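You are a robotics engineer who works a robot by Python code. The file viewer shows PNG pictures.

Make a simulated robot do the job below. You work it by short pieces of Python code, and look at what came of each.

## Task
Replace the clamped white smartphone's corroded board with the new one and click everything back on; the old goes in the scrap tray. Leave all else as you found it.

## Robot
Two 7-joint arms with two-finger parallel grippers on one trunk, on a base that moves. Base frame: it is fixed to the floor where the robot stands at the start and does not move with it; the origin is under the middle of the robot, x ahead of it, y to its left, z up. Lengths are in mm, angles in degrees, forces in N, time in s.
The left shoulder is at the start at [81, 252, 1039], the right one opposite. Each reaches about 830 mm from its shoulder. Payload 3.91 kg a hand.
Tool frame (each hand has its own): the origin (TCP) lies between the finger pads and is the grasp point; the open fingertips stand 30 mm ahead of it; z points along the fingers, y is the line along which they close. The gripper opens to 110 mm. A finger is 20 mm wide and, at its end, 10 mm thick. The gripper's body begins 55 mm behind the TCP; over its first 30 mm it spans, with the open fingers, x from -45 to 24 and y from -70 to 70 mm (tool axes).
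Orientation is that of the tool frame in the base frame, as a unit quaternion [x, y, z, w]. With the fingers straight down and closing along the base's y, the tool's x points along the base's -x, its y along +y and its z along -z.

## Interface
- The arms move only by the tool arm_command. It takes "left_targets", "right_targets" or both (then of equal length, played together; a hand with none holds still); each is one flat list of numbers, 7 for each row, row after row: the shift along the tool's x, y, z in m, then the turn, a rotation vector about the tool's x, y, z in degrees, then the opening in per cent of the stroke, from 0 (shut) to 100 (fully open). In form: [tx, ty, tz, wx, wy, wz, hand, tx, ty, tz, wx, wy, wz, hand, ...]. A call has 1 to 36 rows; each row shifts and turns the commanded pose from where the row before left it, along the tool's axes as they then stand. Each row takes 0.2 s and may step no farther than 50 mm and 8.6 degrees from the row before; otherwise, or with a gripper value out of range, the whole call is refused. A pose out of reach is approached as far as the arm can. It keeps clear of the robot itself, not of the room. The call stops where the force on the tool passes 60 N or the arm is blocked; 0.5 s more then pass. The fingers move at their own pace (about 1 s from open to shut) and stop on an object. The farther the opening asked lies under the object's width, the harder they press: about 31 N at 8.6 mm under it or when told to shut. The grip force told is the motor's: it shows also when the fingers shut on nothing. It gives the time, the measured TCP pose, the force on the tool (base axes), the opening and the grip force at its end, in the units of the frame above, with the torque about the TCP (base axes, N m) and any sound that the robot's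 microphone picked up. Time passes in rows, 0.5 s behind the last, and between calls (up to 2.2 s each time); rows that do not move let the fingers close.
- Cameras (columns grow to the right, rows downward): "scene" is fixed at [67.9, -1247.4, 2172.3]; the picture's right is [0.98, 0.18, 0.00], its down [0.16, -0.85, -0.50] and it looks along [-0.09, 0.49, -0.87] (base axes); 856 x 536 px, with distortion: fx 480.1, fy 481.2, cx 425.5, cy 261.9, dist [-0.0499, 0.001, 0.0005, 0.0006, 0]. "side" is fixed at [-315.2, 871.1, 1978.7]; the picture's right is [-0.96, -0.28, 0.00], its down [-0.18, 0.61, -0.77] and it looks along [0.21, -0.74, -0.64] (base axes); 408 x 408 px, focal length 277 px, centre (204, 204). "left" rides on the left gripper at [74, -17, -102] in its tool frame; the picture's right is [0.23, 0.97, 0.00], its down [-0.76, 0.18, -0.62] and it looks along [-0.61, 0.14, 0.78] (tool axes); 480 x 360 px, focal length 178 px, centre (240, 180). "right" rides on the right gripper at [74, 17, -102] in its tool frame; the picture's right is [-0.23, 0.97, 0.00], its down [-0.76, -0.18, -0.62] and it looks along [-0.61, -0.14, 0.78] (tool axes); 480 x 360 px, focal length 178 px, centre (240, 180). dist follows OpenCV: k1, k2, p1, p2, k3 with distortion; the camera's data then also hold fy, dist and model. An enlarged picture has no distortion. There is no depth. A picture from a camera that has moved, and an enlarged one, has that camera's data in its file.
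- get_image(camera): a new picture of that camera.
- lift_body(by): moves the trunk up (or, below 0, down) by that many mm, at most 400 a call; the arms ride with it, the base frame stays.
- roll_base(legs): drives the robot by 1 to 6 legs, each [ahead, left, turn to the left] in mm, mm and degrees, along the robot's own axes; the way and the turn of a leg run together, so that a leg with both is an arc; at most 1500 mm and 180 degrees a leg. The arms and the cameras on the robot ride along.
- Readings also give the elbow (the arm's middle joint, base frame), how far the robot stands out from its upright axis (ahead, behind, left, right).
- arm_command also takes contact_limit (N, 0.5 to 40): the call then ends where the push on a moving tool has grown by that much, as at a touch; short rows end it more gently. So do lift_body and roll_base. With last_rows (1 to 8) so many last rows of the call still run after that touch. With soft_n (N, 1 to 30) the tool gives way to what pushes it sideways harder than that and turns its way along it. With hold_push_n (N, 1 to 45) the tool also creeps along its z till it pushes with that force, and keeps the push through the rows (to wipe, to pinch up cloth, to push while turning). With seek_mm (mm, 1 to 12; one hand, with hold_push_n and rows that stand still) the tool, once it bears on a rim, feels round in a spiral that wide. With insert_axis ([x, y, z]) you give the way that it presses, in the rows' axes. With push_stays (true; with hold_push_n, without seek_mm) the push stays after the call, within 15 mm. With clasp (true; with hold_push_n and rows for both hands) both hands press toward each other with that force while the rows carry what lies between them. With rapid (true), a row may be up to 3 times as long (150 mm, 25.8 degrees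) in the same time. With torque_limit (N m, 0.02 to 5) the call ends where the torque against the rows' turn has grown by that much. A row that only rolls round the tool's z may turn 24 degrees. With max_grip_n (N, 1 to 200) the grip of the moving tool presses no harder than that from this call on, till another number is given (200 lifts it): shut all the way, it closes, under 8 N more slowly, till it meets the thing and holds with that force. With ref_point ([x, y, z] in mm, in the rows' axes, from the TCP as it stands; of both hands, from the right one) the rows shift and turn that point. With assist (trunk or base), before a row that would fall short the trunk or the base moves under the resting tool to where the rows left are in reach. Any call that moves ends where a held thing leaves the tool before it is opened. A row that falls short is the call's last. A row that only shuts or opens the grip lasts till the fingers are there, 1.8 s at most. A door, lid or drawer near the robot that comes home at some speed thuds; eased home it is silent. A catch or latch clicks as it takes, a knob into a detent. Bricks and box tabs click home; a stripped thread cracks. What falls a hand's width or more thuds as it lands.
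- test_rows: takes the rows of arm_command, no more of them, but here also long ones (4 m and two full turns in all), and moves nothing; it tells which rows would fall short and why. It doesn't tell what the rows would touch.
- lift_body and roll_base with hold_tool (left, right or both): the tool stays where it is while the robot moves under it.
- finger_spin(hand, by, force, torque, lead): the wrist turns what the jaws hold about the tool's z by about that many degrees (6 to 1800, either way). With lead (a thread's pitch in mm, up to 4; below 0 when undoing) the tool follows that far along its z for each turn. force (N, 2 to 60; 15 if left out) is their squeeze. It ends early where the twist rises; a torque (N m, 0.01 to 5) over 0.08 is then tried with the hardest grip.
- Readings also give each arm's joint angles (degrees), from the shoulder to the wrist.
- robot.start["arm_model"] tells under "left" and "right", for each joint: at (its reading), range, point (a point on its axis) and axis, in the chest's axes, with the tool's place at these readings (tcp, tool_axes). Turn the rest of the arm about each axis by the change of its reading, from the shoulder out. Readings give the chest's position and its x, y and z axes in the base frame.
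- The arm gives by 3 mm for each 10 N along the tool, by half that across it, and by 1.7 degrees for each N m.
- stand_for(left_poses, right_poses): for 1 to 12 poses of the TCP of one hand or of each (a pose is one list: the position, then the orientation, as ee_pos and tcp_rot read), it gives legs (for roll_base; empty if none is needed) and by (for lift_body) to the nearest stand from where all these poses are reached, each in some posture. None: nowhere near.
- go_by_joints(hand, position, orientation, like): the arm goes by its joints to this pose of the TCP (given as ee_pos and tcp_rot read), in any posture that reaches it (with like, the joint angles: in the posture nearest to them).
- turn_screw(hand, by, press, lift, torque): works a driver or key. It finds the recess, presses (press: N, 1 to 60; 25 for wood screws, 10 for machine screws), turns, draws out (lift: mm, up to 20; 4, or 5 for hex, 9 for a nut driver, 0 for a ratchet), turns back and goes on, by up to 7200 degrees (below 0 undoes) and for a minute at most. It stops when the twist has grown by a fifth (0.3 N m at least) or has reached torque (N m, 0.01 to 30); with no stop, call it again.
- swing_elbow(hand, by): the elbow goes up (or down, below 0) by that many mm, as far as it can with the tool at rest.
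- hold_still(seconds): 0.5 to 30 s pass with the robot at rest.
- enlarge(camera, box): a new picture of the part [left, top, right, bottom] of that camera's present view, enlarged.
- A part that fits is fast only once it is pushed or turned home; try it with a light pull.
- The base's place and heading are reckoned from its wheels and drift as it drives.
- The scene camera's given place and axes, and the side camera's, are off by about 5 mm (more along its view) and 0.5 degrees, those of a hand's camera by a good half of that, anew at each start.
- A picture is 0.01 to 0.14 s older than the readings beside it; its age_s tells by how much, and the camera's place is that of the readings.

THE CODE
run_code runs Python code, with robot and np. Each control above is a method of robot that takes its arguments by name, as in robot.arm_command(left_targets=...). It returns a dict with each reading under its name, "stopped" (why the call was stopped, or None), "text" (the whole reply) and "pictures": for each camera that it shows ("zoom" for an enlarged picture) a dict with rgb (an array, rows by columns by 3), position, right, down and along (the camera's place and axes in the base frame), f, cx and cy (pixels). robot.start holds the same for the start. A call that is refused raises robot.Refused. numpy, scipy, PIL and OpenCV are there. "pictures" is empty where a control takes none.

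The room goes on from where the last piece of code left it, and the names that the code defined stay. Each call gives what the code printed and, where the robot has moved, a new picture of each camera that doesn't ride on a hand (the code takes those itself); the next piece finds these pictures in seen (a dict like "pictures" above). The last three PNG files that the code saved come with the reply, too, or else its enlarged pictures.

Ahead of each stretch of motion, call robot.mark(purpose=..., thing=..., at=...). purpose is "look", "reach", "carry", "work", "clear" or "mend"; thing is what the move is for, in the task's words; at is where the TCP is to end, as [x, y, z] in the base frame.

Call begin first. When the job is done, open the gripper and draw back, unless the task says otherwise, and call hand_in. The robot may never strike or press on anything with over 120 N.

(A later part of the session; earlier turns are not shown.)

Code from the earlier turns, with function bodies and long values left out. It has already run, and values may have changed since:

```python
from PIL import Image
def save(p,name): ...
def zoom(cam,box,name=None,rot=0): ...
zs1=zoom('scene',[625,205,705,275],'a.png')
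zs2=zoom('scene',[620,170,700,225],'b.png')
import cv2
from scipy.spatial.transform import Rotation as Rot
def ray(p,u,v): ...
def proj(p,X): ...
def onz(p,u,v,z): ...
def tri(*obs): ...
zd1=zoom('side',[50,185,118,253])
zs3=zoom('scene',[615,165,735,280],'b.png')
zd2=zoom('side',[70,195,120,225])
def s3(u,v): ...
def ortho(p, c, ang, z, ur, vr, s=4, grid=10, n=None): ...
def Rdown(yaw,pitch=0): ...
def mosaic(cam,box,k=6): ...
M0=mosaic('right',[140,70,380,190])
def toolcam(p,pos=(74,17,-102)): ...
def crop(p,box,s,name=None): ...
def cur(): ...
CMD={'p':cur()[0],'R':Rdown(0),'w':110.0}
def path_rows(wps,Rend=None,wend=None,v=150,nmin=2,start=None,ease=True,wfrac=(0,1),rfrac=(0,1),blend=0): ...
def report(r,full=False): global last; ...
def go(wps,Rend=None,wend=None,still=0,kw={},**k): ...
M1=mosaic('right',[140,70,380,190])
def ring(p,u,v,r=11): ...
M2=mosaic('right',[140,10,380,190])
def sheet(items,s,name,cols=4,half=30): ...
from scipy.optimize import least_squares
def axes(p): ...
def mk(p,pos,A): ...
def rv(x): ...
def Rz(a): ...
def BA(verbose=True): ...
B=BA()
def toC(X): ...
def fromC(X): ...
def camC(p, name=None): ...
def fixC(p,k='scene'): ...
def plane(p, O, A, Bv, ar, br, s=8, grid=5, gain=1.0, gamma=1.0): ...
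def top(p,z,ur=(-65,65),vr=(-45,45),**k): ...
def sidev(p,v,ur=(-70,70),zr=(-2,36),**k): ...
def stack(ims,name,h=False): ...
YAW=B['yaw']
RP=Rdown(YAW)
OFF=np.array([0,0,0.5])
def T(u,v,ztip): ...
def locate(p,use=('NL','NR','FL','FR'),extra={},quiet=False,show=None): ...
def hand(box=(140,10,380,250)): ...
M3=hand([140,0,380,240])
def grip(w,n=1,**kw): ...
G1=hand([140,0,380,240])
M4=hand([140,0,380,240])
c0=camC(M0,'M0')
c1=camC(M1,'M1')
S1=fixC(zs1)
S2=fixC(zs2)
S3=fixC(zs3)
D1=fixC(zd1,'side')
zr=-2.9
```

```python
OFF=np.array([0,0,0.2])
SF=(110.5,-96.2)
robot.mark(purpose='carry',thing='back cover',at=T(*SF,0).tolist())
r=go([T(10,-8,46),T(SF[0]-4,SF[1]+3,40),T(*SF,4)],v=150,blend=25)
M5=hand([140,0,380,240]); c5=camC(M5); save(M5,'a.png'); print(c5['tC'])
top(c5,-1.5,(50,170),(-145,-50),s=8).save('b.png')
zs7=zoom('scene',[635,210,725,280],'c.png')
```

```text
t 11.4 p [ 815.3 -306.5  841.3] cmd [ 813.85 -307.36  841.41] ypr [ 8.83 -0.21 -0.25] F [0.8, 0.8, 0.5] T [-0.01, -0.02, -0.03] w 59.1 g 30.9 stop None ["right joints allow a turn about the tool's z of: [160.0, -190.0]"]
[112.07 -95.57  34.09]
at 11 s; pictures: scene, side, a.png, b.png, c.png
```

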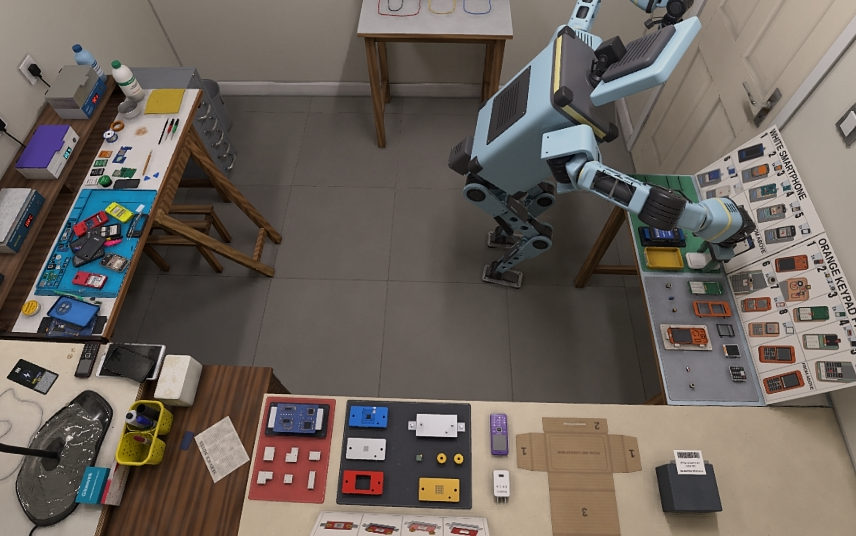

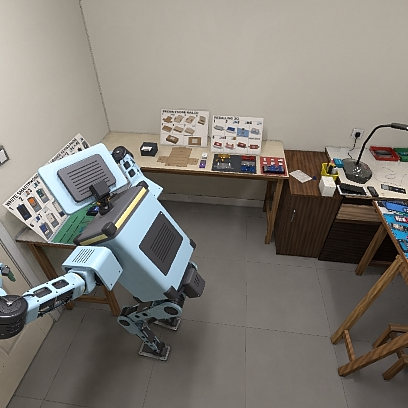

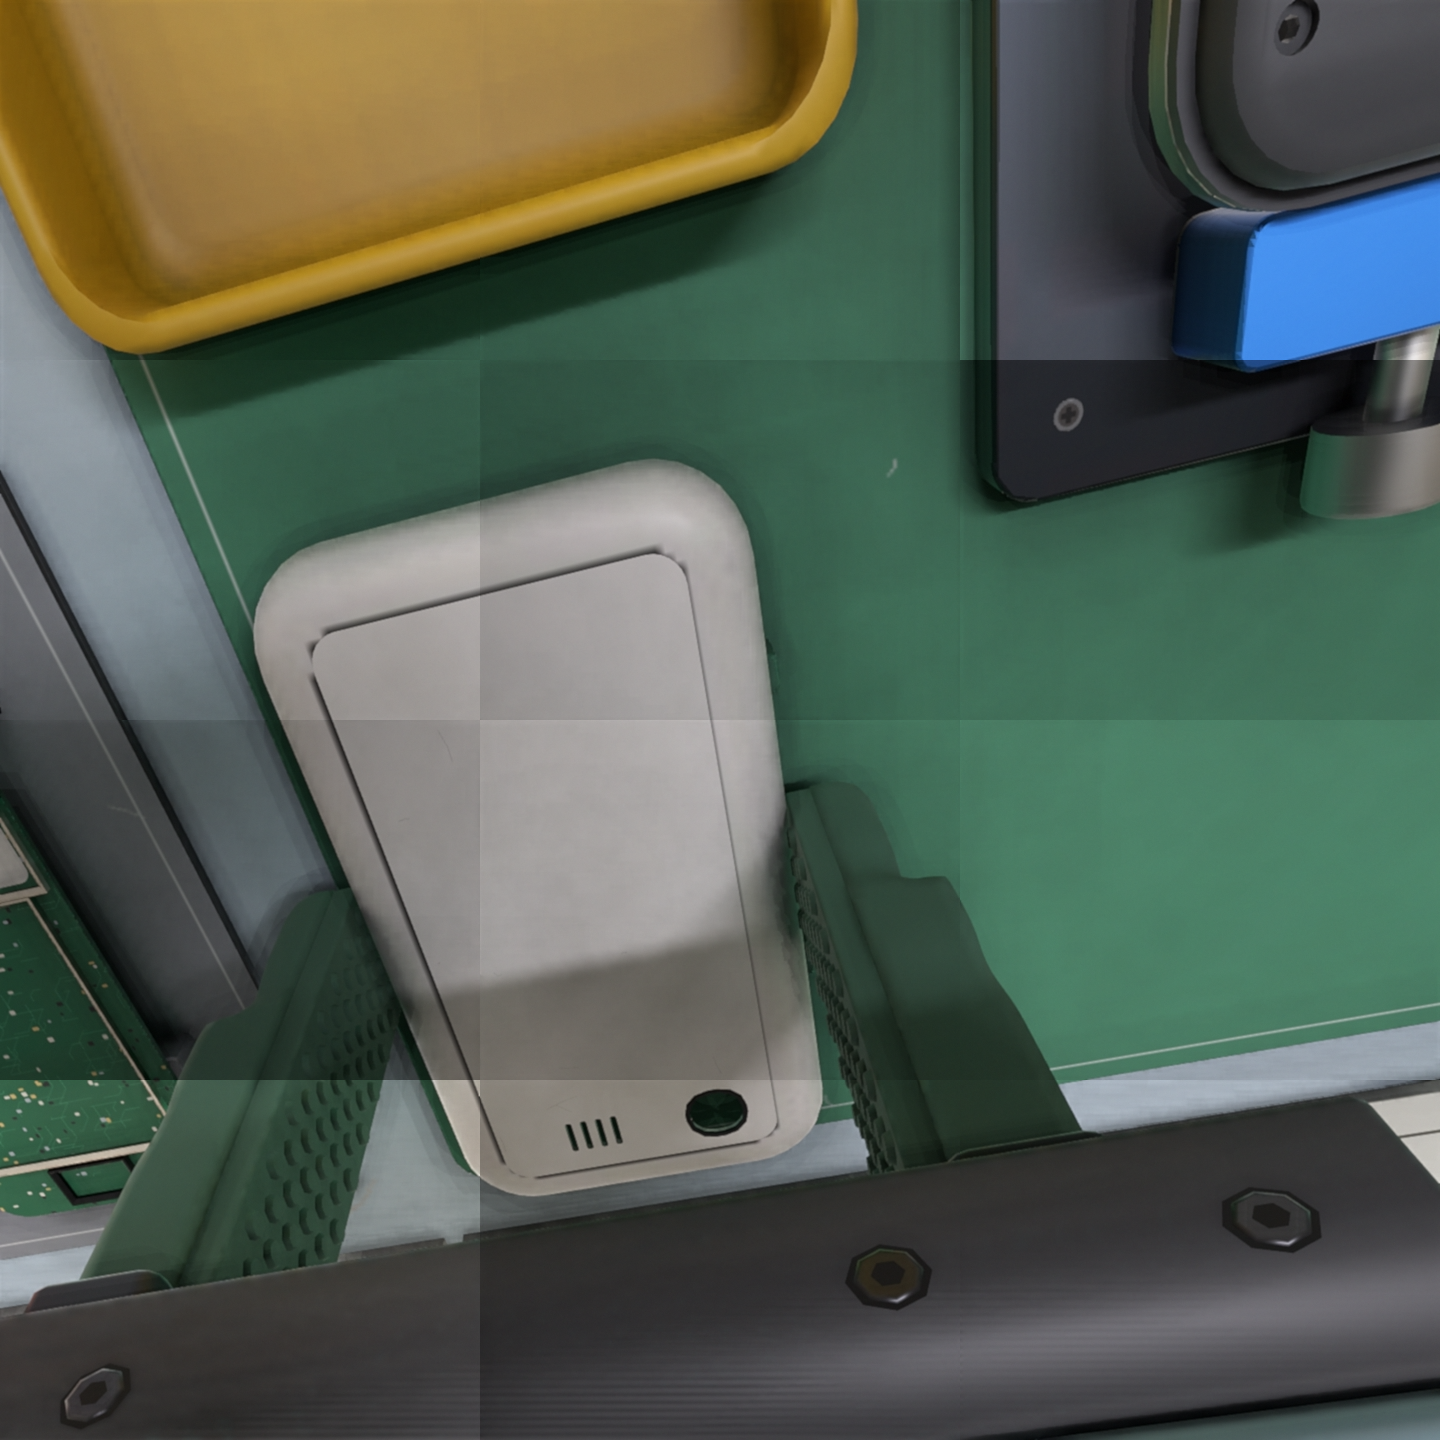

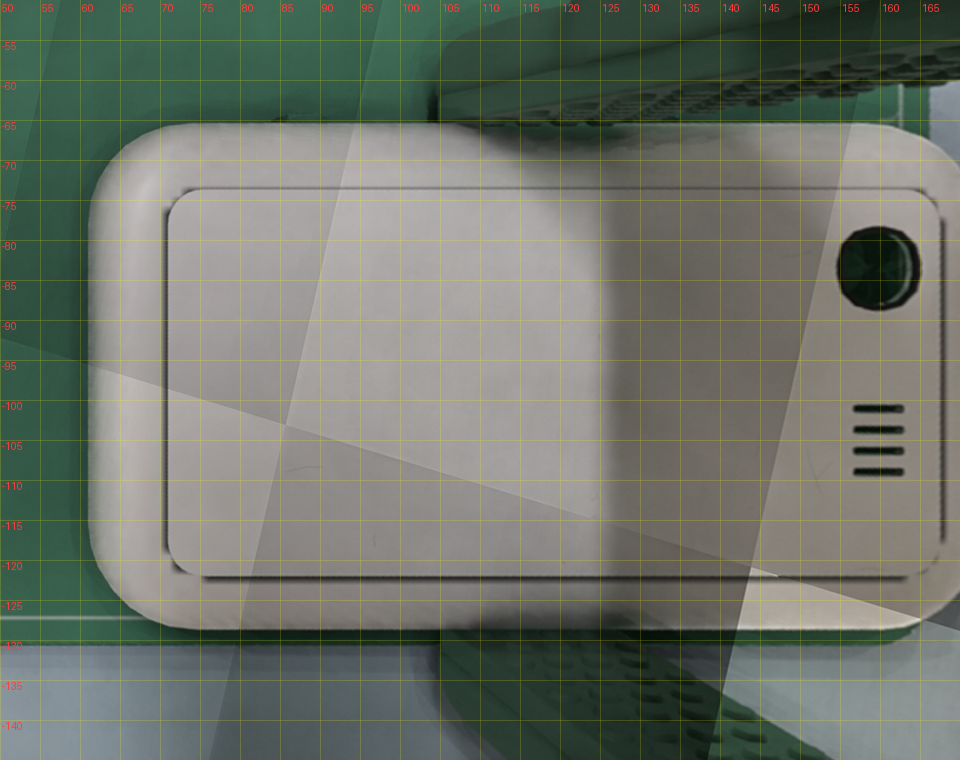

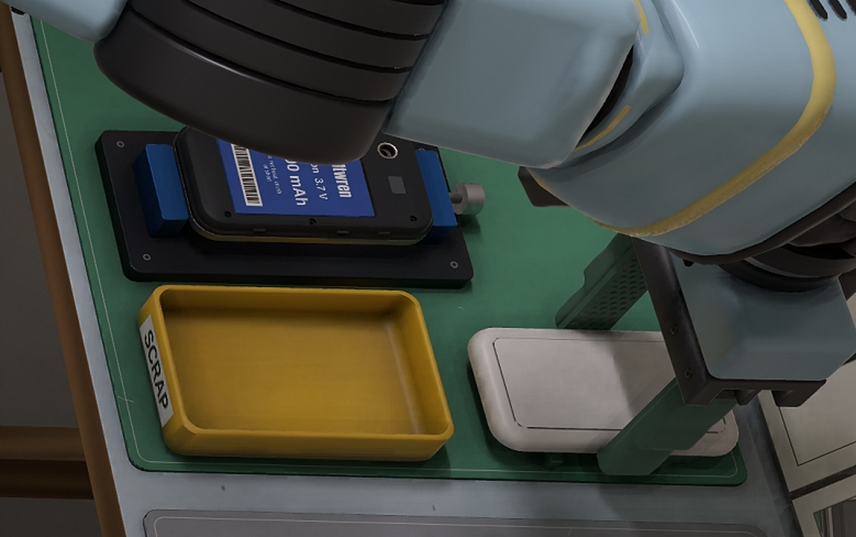

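```python
c5=locate(M5,('FR',))
def touch(dz,step=0.8,lim=2.5,**kw):
    n=int(np.ceil(dz/step)); rows=[0,0,step/1000,0,0,0,CMD['w']/1.1]*n
    r=robot.arm_command(right_targets=rows,contact_limit=lim,**kw)
    CMD['p']=CMD['p']+CMD['R'].apply([0,0,n*step]); report(r); return r
r=touch(7,0.7,2.5); print(r['text'])
M6=hand([140,0,380,240]); c6=locate(M6,('FR',))
```

```text
tip in clamp frame [112.23 -95.83   4.06] ypr [ 0.07 -0.21 -0.25] corr [ 0.07 -0.12 -0.03 -0.   -0.    0.  ] cost 0.1 ['FR']
t 13.6 p [ 813.7 -306.2  837.1] cmd [ 813.85 -307.36  834.41] ypr [ 8.83 -0.21 -0.25] F [-0.3, 0.7, -0.4] T [0.02, -0.03, 0.0] w 59.1 g 31.4 stop stopped in row 8 (right hand): the force on the tool changed by as much as was asked; the commanded pose now lies on the row's line, as far along as the tool got ["right joints allow a turn about the tool's z of: [160.0, -190.0]", "stopped in row 8 (right hand): the force on the tool changed by as much as was asked; the commanded pose now lies on the row's line, as far along as the tool got"]
t: 13.6
left_ee_pos: [645.5, 483.3, 1015.1]
left_tcp_rot: [0.0, 1.0, 0.0, 0.001]
left_wrist_force: [0.7, 0.8, -0.6]
left_ft_torque: [-0.01, 0.0, -0.04]
left_width: 110.1
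left_grip_force: 0.1
left_joint angles: [19.1, 115.6, 28.0, 111.9, 117.3, -91.2, 31.6]
left_elbow: [367.9, 620.2, 1185.9]
right_ee_pos: [813.7, -306.2, 837.1]
right_tcp_rot: [-0.077, 0.997, -0.002, 0.002]
right_wrist_force: [-0.3, 0.7, -0.4]
right_ft_torque: [0.02, -0.03, 0.0]
right_width: 59.1
right_grip_force: 31.4
right_joint angles: [-27.3, 136.9, 38.5, 81.6, 117.4, -65.0, 13.9]
right_elbow: [539.0, -392.6, 1145.8]
right joints allow a turn about the tool's z of: [160.0, -190.0]
trunk travel left (down, up): [-301.0, 213.0]
robot x, y, heading: [224.0, 72.5, -0.0]
stands out: [638.0, 316.0, 625.0, 544.0]
chest position: [288.1, 73.2, 1050.8]
chest axes: [[0.8332, 0.0, -0.5529], [0.0, 1.0, 0.0], [0.5529, 0.0, 0.8332]]
stopped in row 8 (right hand): the force on the tool changed by as much as was asked; the commanded pose now lies on the row's line, as far along as the tool got
tip in clamp frame [110.76 -95.65  -0.25] ypr [ 0.08 -0.22 -0.26] corr [ 0.19 -0.46 -0.14 -0.02 -0.01  0.01] cost 0.8 ['FR']
at 14 s; pictures: scene, side, 114_zoom.png, 115_zoom.png, 116_zoom.png
```

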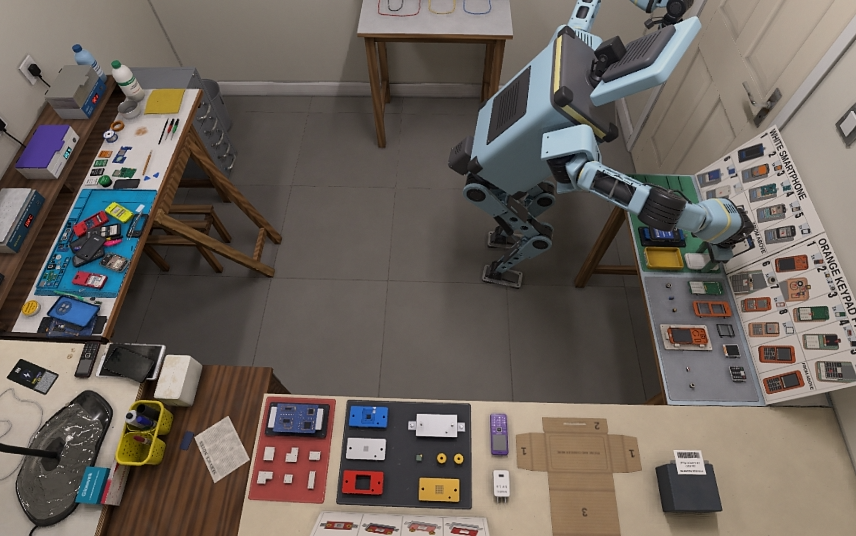

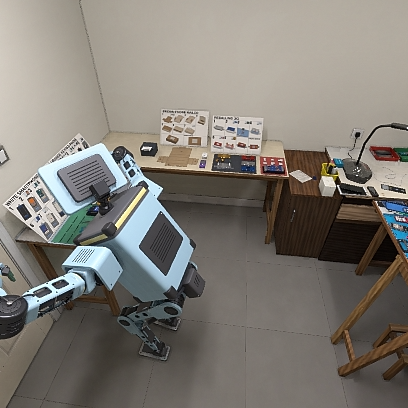

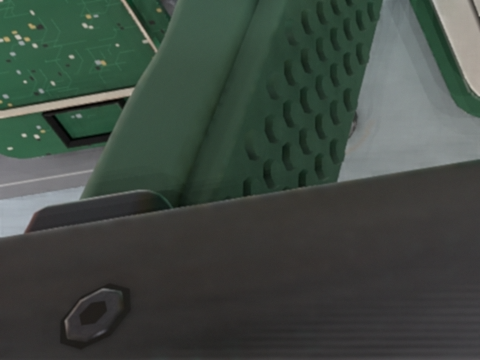

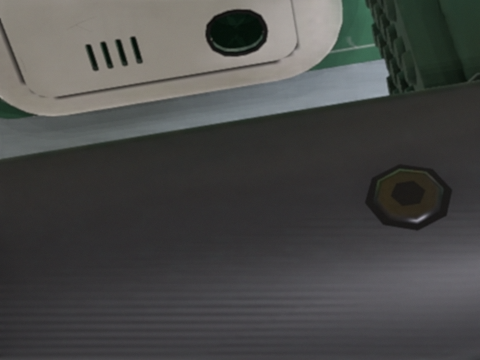

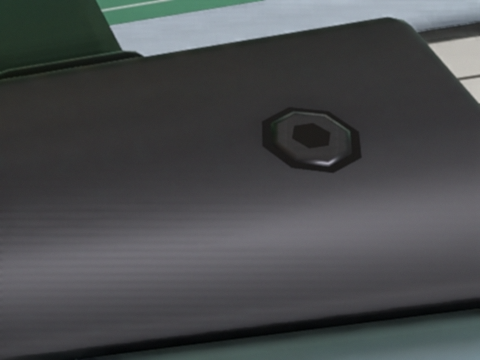

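```python
CMD['p'][2]=837.1
COVER={'place':CMD['p'].copy(),'tip':c6['tip'].copy()}
robot.mark(purpose='clear',thing='back cover',at=T(*SF,25).tolist())
grip(70)
robot.mark(purpose='reach',thing='battery',at=T(-5,0,22).tolist())
r=go([T(*SF,42),T(-6,0,52)],wend=66,v=150,blend=25,wfrac=(0.4,1))
M7=hand([140,0,380,240]); c7=locate(M7); save(M7,'a.png')
zs8=zoom('scene',[630,205,710,265],'b.png')
top(c7,24,s=11,ur=(-60,60),vr=(-36,36),gamma=0.6).save('c.png')
```

```text
t 14.3 p [ 813.9 -306.4  837.7] cmd [ 813.85 -307.36  837.1 ] ypr [ 8.83 -0.21 -0.25] F [-1.2, 0.5, 0.1] T [0.03, 0.05, -0.05] w 70.0 g 0.1 stop None ["right joints allow a turn about the tool's z of: [160.0, -190.0]"]
t 16.6 p [ 684.8 -229.8  889.7] cmd [ 684.05 -230.04  889.41] ypr [ 8.95 -0.22 -0.13] F [0.8, -0.2, 0.1] T [0.0, 0.03, 0.0] w 67.0 g 0.1 stop None ["right joints allow a turn about the tool's z of: [140.0, -210.0]"]
tip in clamp frame [-5.72 -0.05 51.95] ypr [ 0.12 -0.23 -0.12] corr [-0.59 -0.21 -0.54  0.02 -0.01 -0.06] cost 2.9 ['NL', 'NR', 'FL', 'FR']
at 17 s; pictures: scene, side, a.png, b.png, c.png
```

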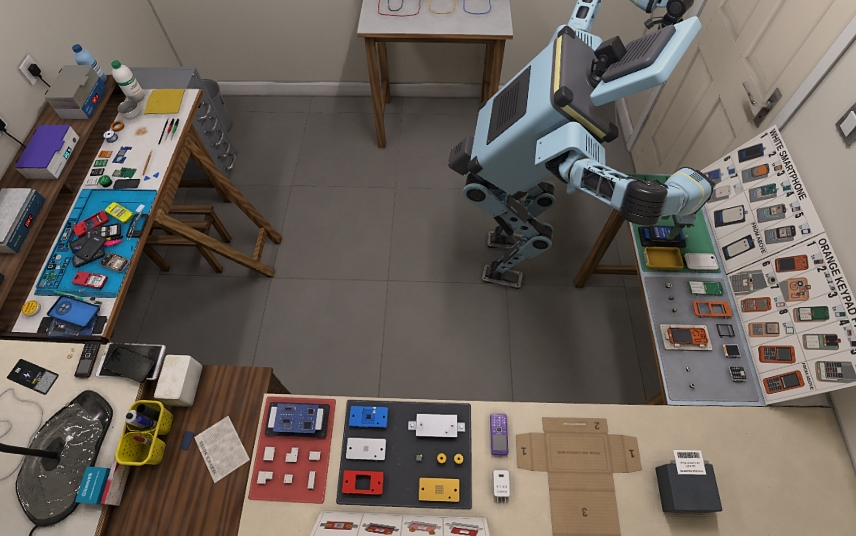

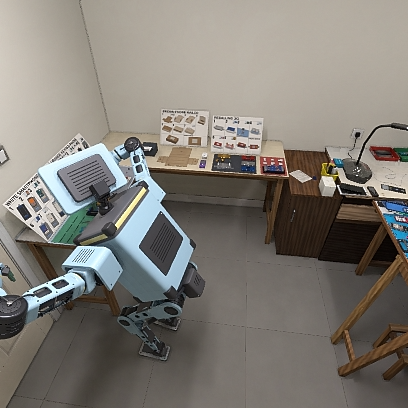

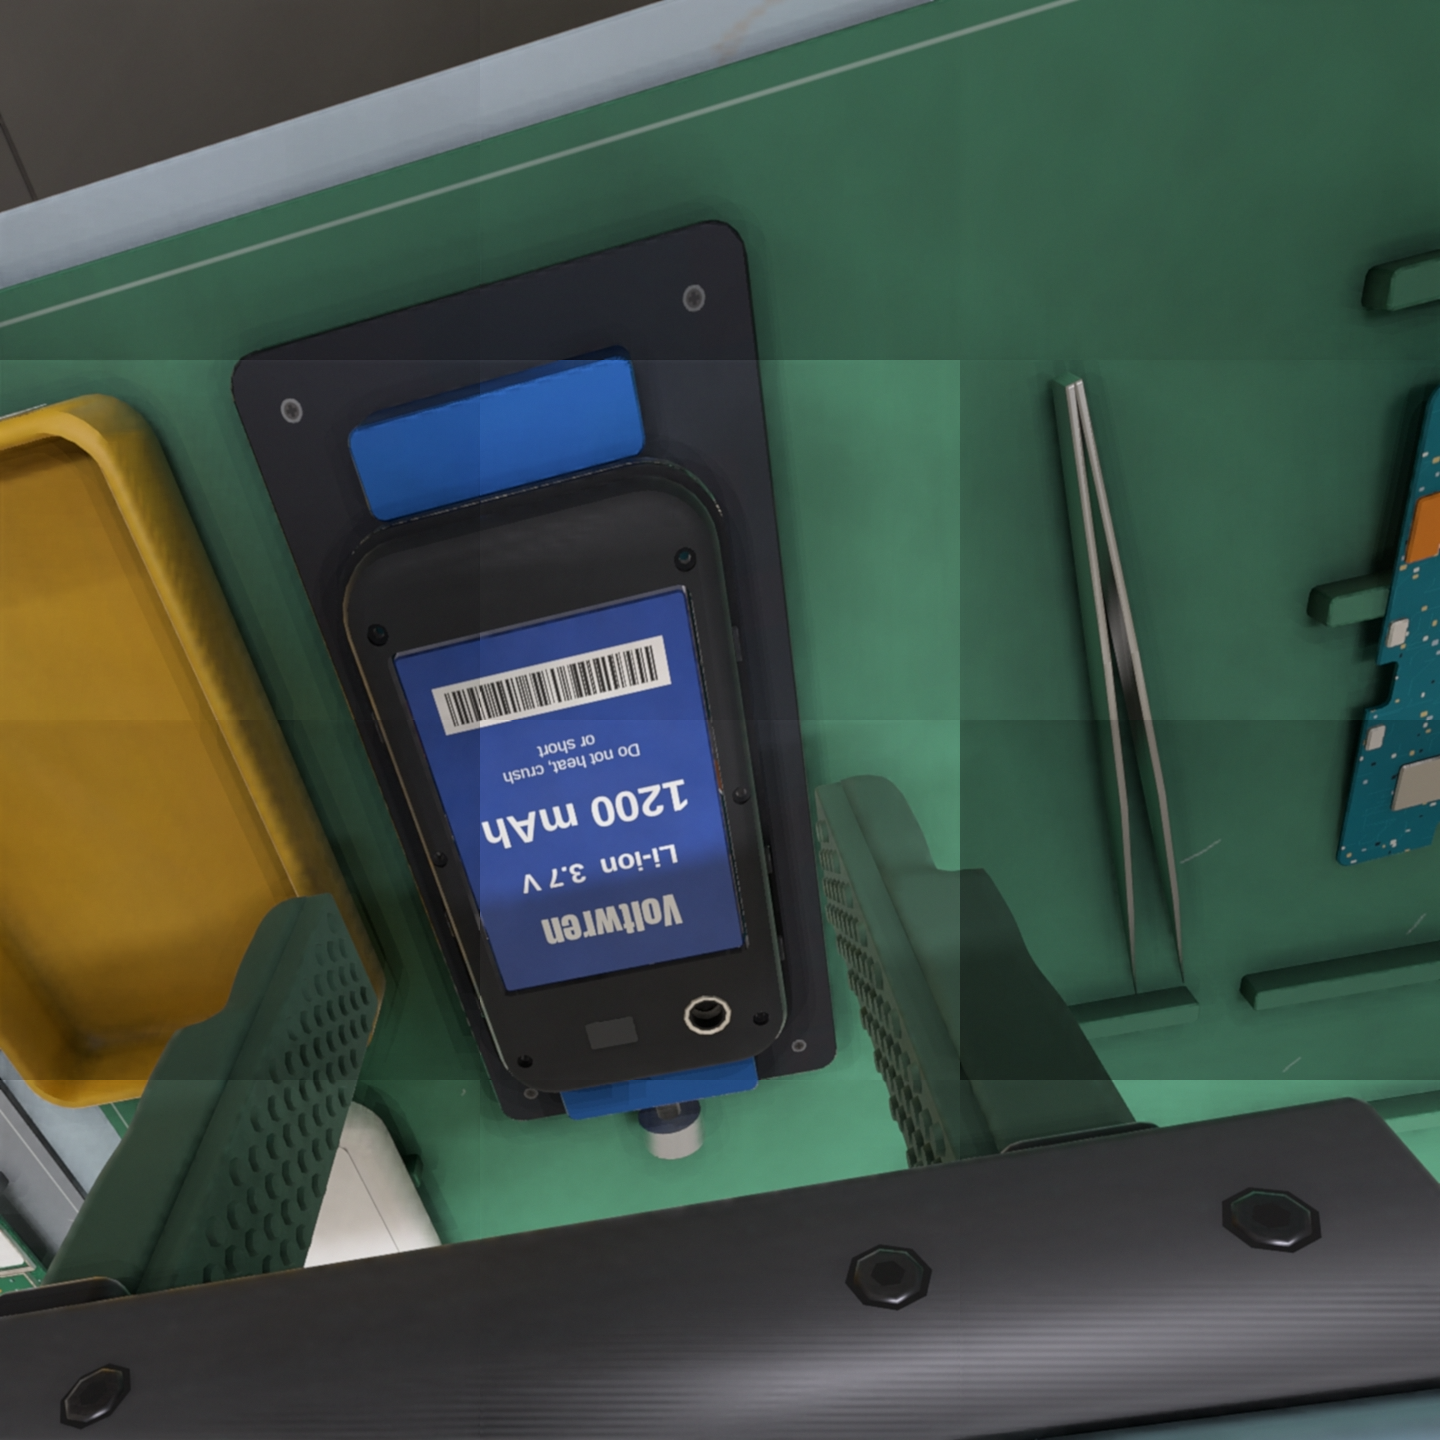

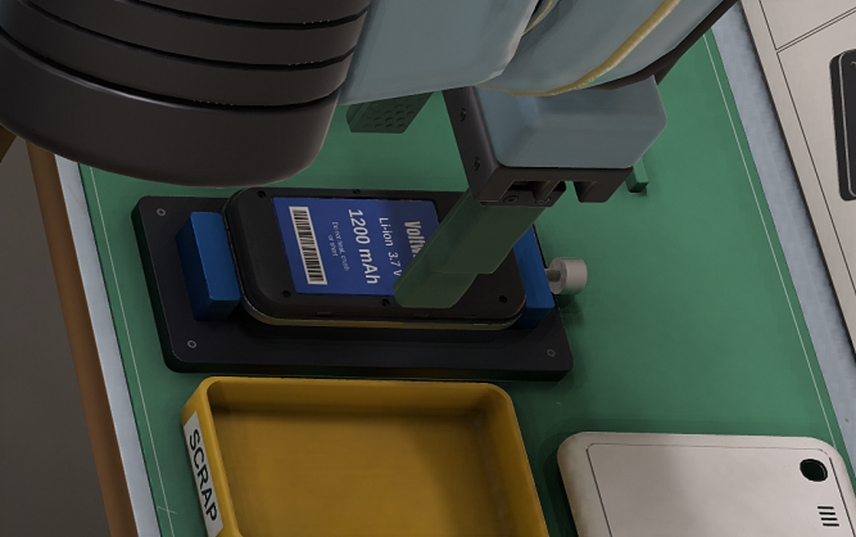

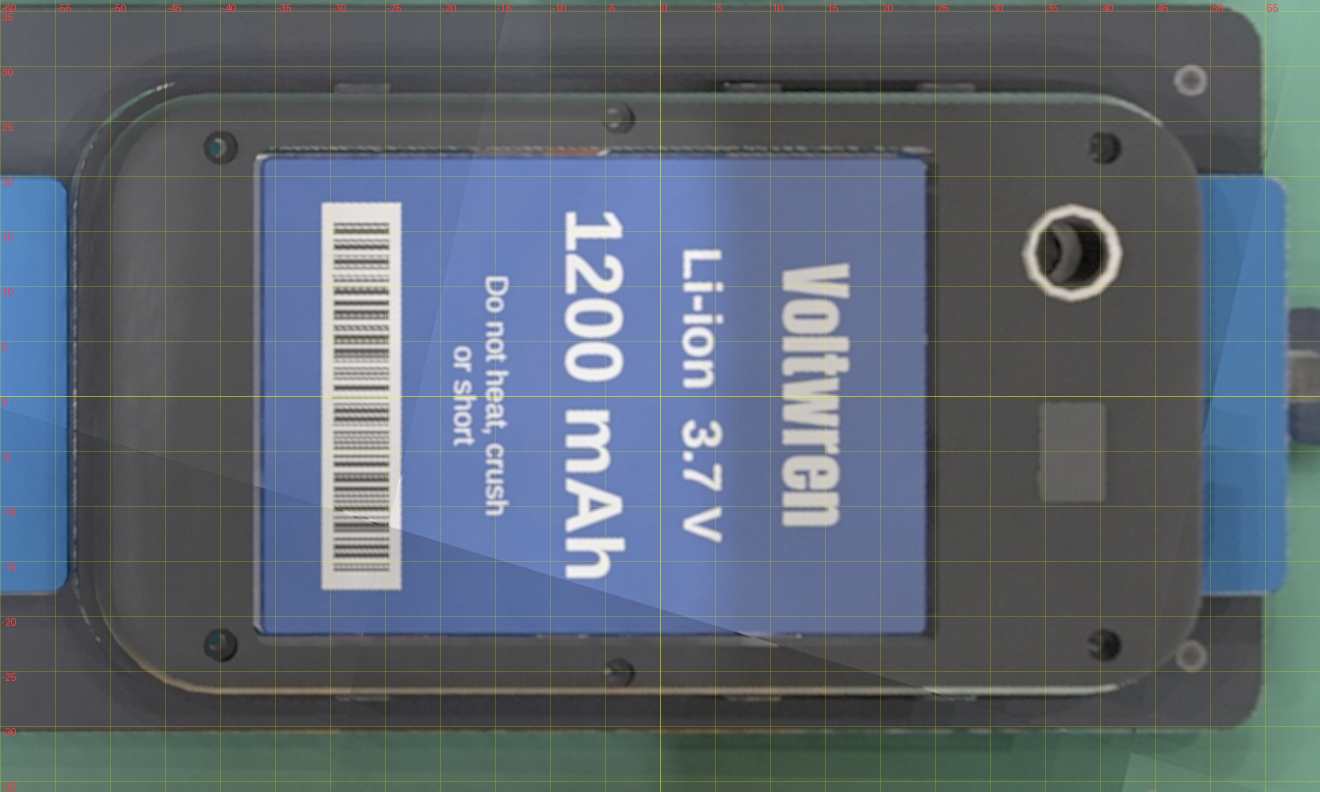

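```python
zs9=zoom('scene',[642,222,686,250]); S8=fixC(zs8); S9=fixC(zs9)
Image.fromarray((255*(zs9['rgb']/255.)**0.55).astype(np.uint8)).resize((1712,1074),Image.BICUBIC).save('a.png')
def zscan(ca,cb,ur,vr,zs,s=5):
    out=[]
    for z in zs:
        A=np.asarray(top(ca,z,ur,vr,s=s,grid=0).convert('L'),float); Bq=np.asarray(top(cb,z,ur,vr,s=s,grid=0).convert('L'),float)
        f=lambda I:cv2.GaussianBlur(I,(0,0),0.3*s)-cv2.GaussianBlur(I,(0,0),1.5*s)
        A=f(A);Bq=f(Bq); out.append((A*Bq).sum()/np.sqrt((A*A).sum()*(Bq*Bq).sum()))
    i=int(np.argmax(out)); return round(float(zs[i]),2),round(float(out[i]),2)
zz=np.arange(20,28,0.05)
print('battery',zscan(c7,S8,(-33,0),(-19,19),zz))
S7=fixC(zs7)
for nm,ur,vr in [('hole NR',(-43,-37.5),(-25.5,-20)),('hole MR',(-7,-1),(-27,-23)),('hole FR',(37,43),(-25,-20)),('hole NL',(-43,-37.5),(20,25))]: print(nm,zscan(c7,S8,ur,vr,zz,s=10))
print('lens ring',zscan(c7,S7,(31,44),(7,19),zz),'spk',zscan(c7,S7,(32,43),(-11,1),zz))
stack([top(S8,24,s=11,ur=(-60,60),vr=(-40,36),gamma=0.5)],'b.png')
r=robot.enlarge(camera='right',box=[190,80,270,140])['pictures']['zoom']
Image.fromarray((255*(r['rgb']/255.)**0.5).astype(np.uint8)).resize((1440,1080),Image.BICUBIC).save('c.png')
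```

```text
battery (24.05, 0.96)
hole NR (24.45, 0.91)
hole MR (24.15, 0.42)
hole FR (24.6, 0.93)
hole NL (24.4, 0.79)
lens ring (24.7, 0.89) spk (24.5, 0.98)
at 17 s; pictures: a.png, b.png, c.png
```

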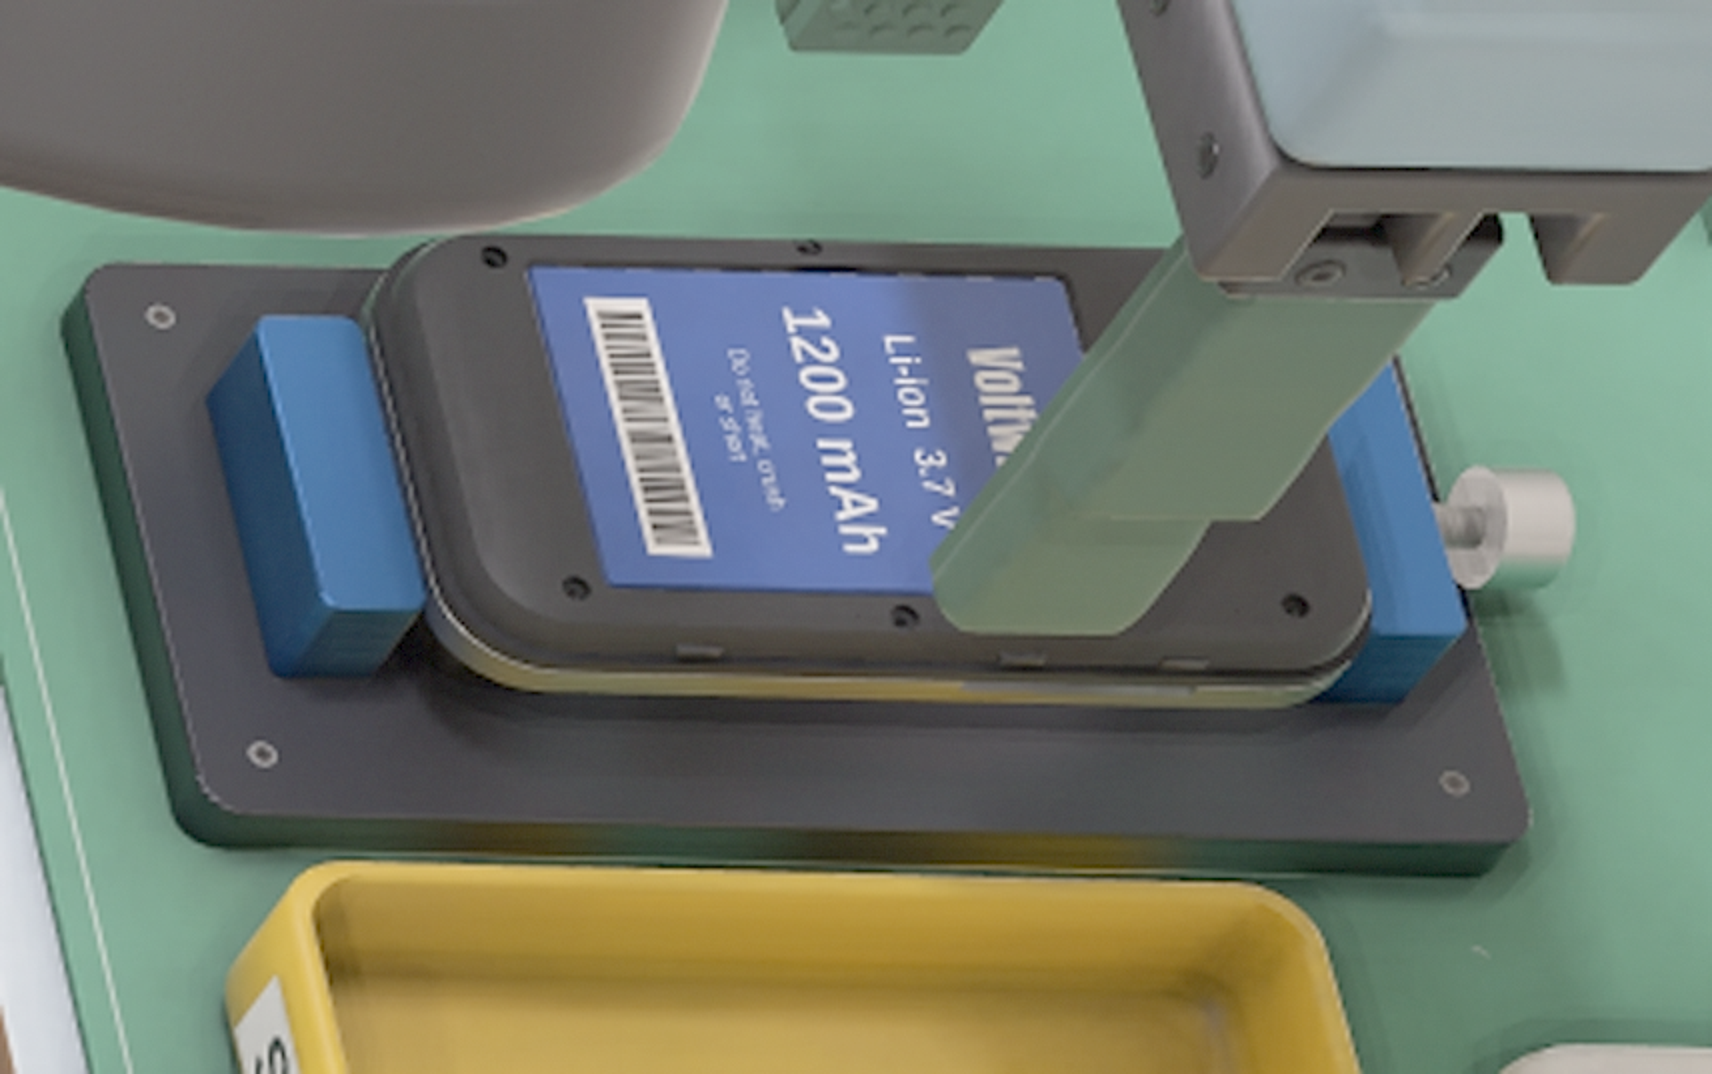

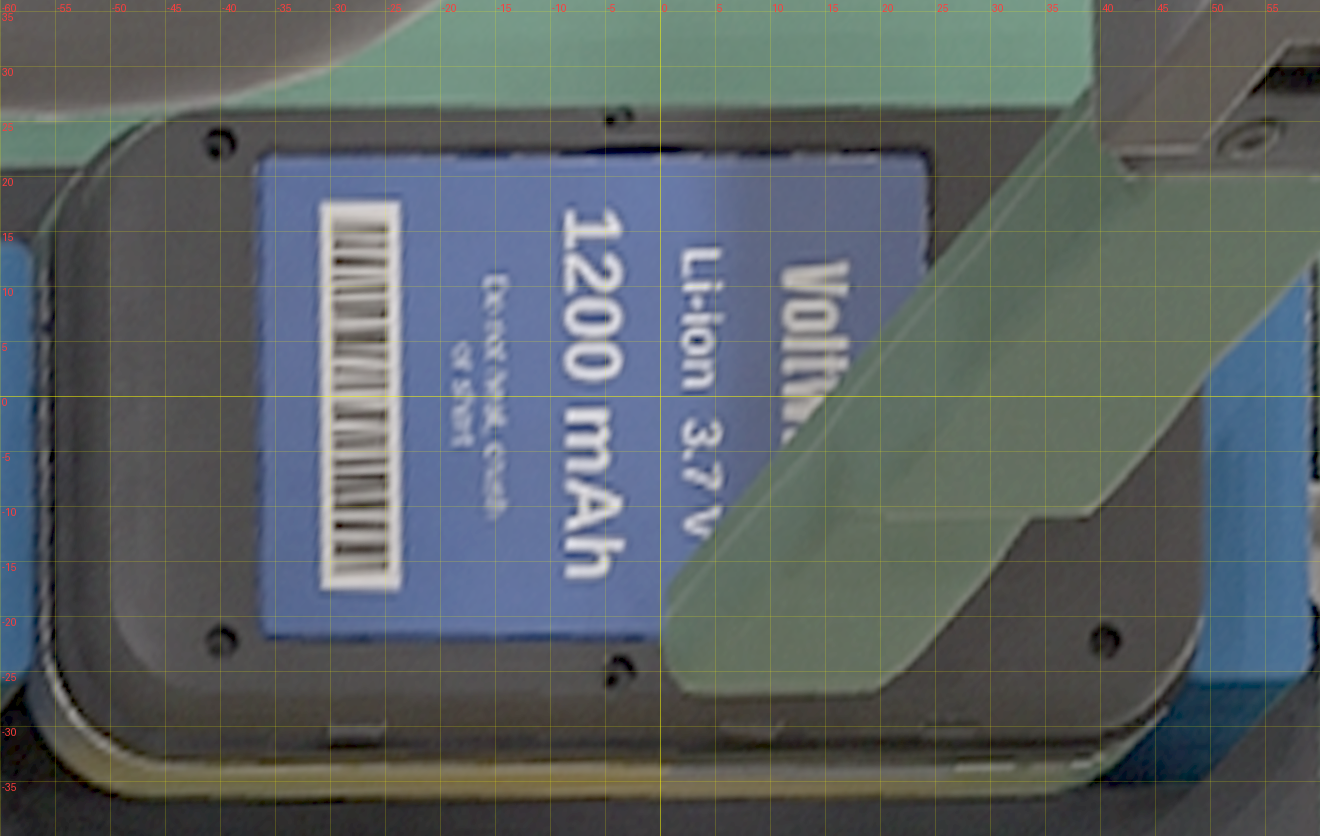

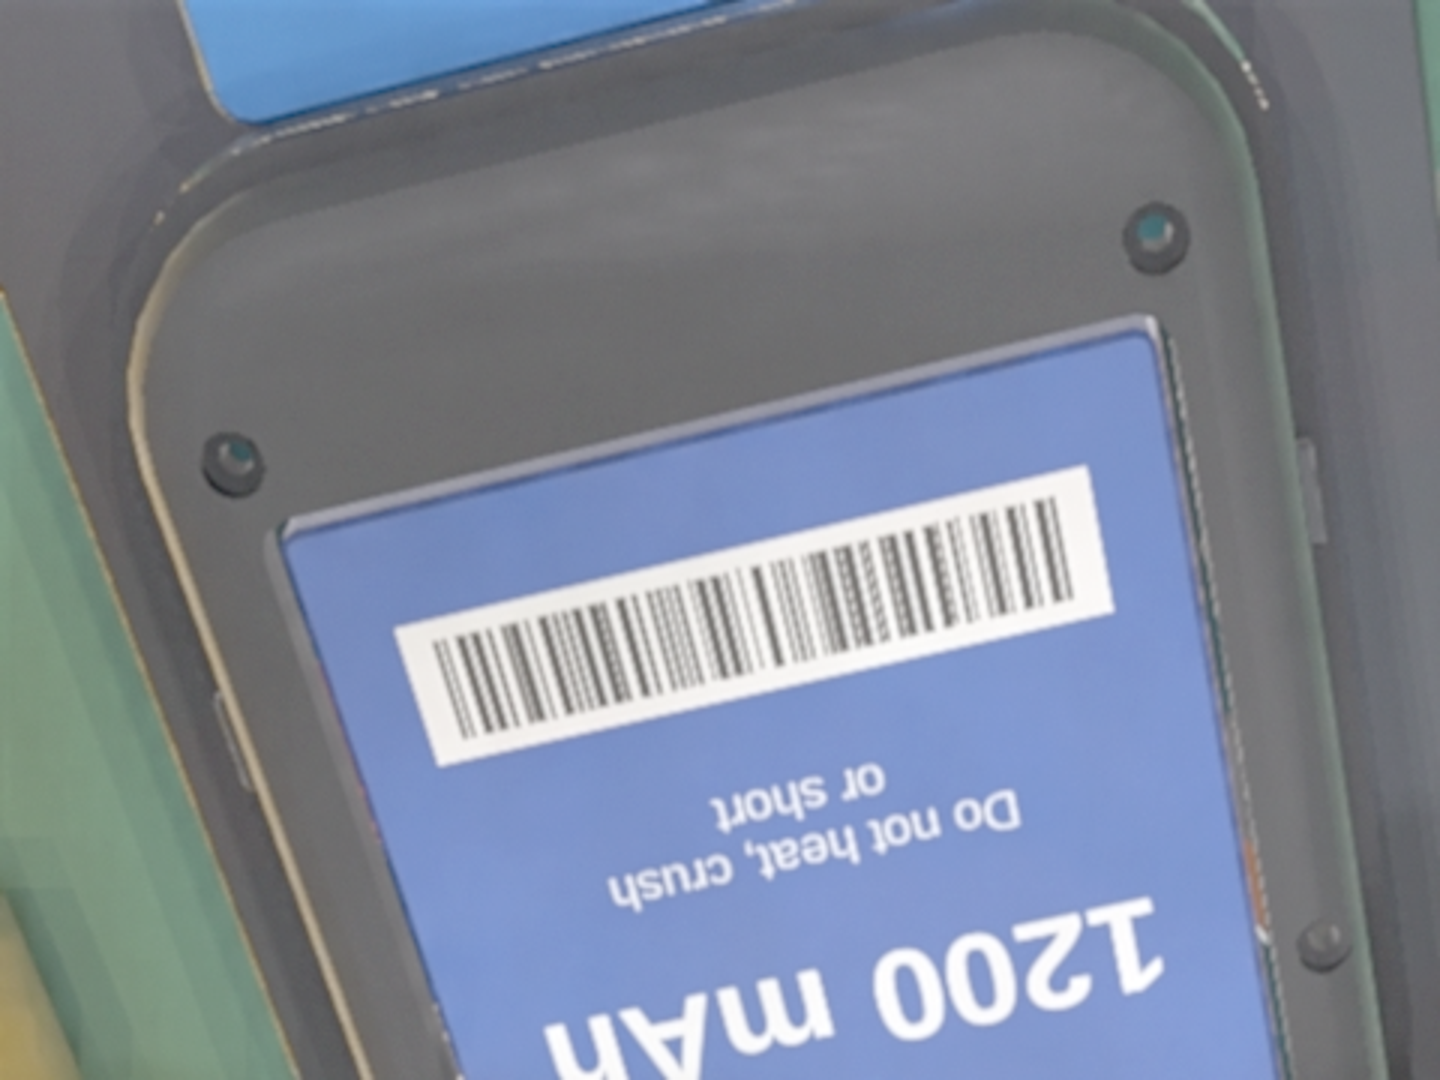

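```python
robot.mark(purpose='reach',thing='mid frame with the battery in it',at=T(-4.5,0,19.7).tolist())
r=go([T(-4.5,0,19.7)],wend=63,v=70)
M8=hand([140,0,380,240]); c8=locate(M8,('NL','NR')); 
crop(M8,(100,380,1000,1280),1.3,'a.png')
zs10=zoom('scene',[630,205,710,265],'b.png')
```

```text
t 17.8 p [ 684.2 -230.6  856.6] cmd [ 685.54 -229.81  857.11] ypr [ 8.95 -0.21 -0.25] F [-1.0, -0.1, 0.1] T [0.0, -0.01, -0.01] w 63.9 g 0.1 stop None ["right joints allow a turn about the tool's z of: [140.0, -210.0]"]
tip in clamp frame [-5.94 -0.21 18.8 ] ypr [ 0.12 -0.23 -0.22] corr [-0.2   0.46 -0.59  0.03 -0.02 -0.07] cost 2.2 ['NL', 'NR']
at 18 s; pictures: scene, side, a.png, b.png
```

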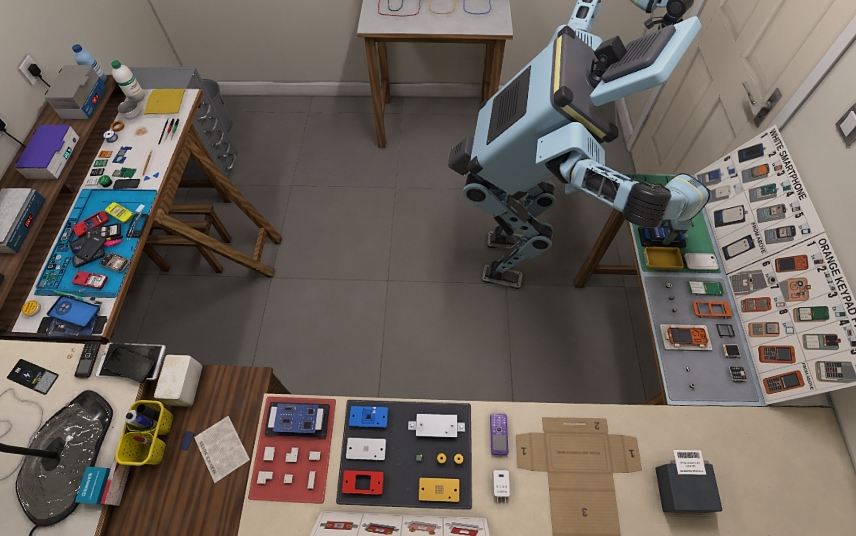

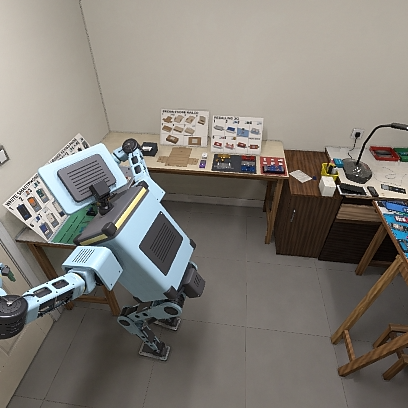

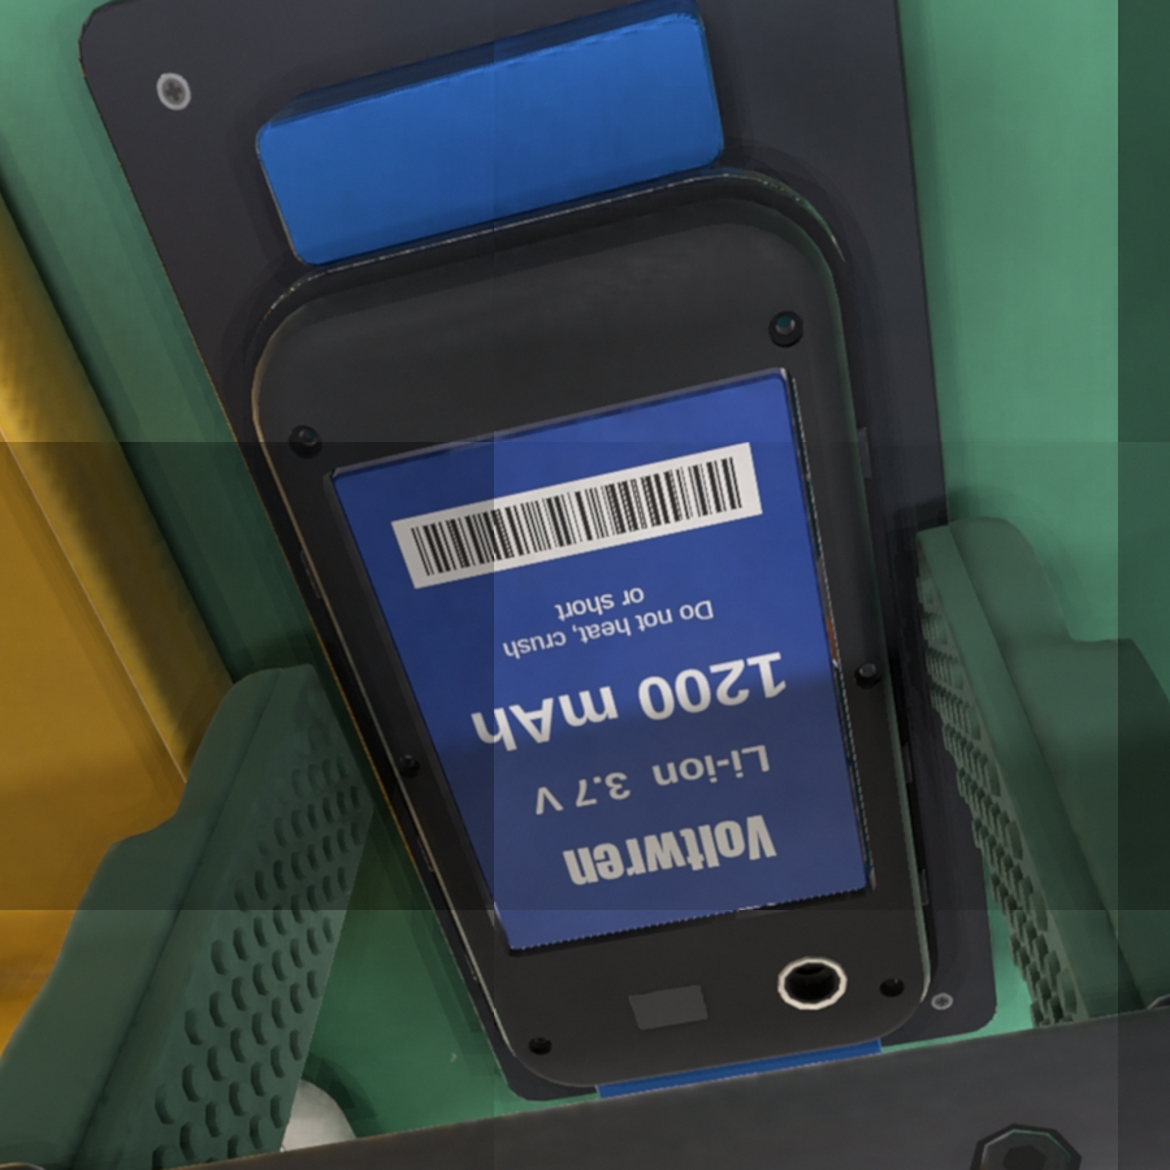

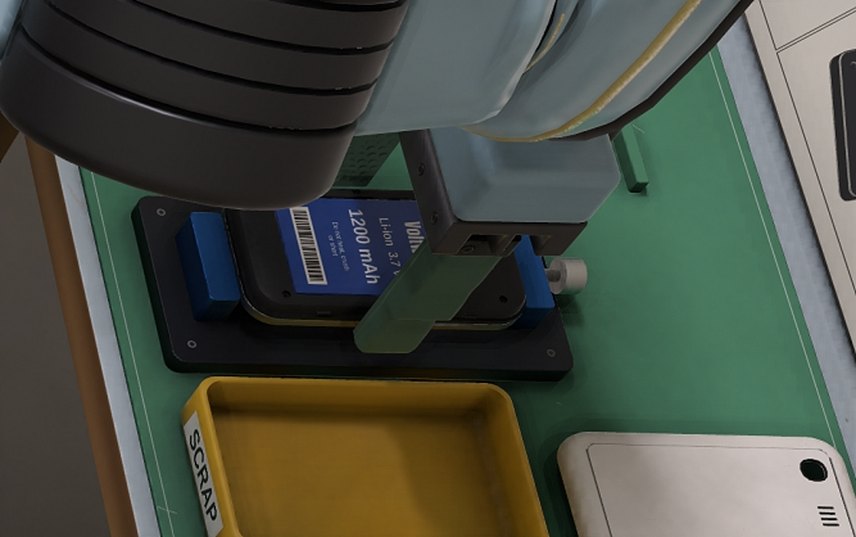

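```python
def nudge_grip(d,w=0,w1=None,**kw):
    # d in the clamp's frame
    dw=Rz(YAW)@np.array(d,float); dt=CMD['R'].inv().apply(dw)/1000
    w1=CMD['w'] if w1 is None else w1
    rows=[*map(float,dt),0,0,0,w1/1.1]+[0,0,0,0,0,0,w/1.1]
    r=robot.arm_command(right_targets=rows,**kw); CMD['p']=CMD['p']+dw; CMD['w']=w; report(r); return r
nudge_grip([0.6,0,0.8],0,max_grip_n=200)
G2=hand([140,0,380,240]); g2=locate(G2,('NL','NR'))
crop(G2,(100,380,1000,1280),1.0,'a.png')
```

```text
t 18.9 p [ 685.3 -228.7  858.5] cmd [ 686.13 -229.72  857.91] ypr [ 8.83 -0.22 -0.13] F [-1.1, 0.0, -0.6] T [0.04, 0.03, -0.01] w 57.1 g 30.7 stop None ["right joints allow a turn about the tool's z of: [140.0, -210.0]"]
tip in clamp frame [-4.87  0.29 19.89] ypr [ 0.07 -0.27 -0.14] corr [-0.32 -0.83 -1.4  -0.   -0.05  0.  ] cost 8.3 ['NL', 'NR']
at 19 s; pictures: scene, side, a.png
```

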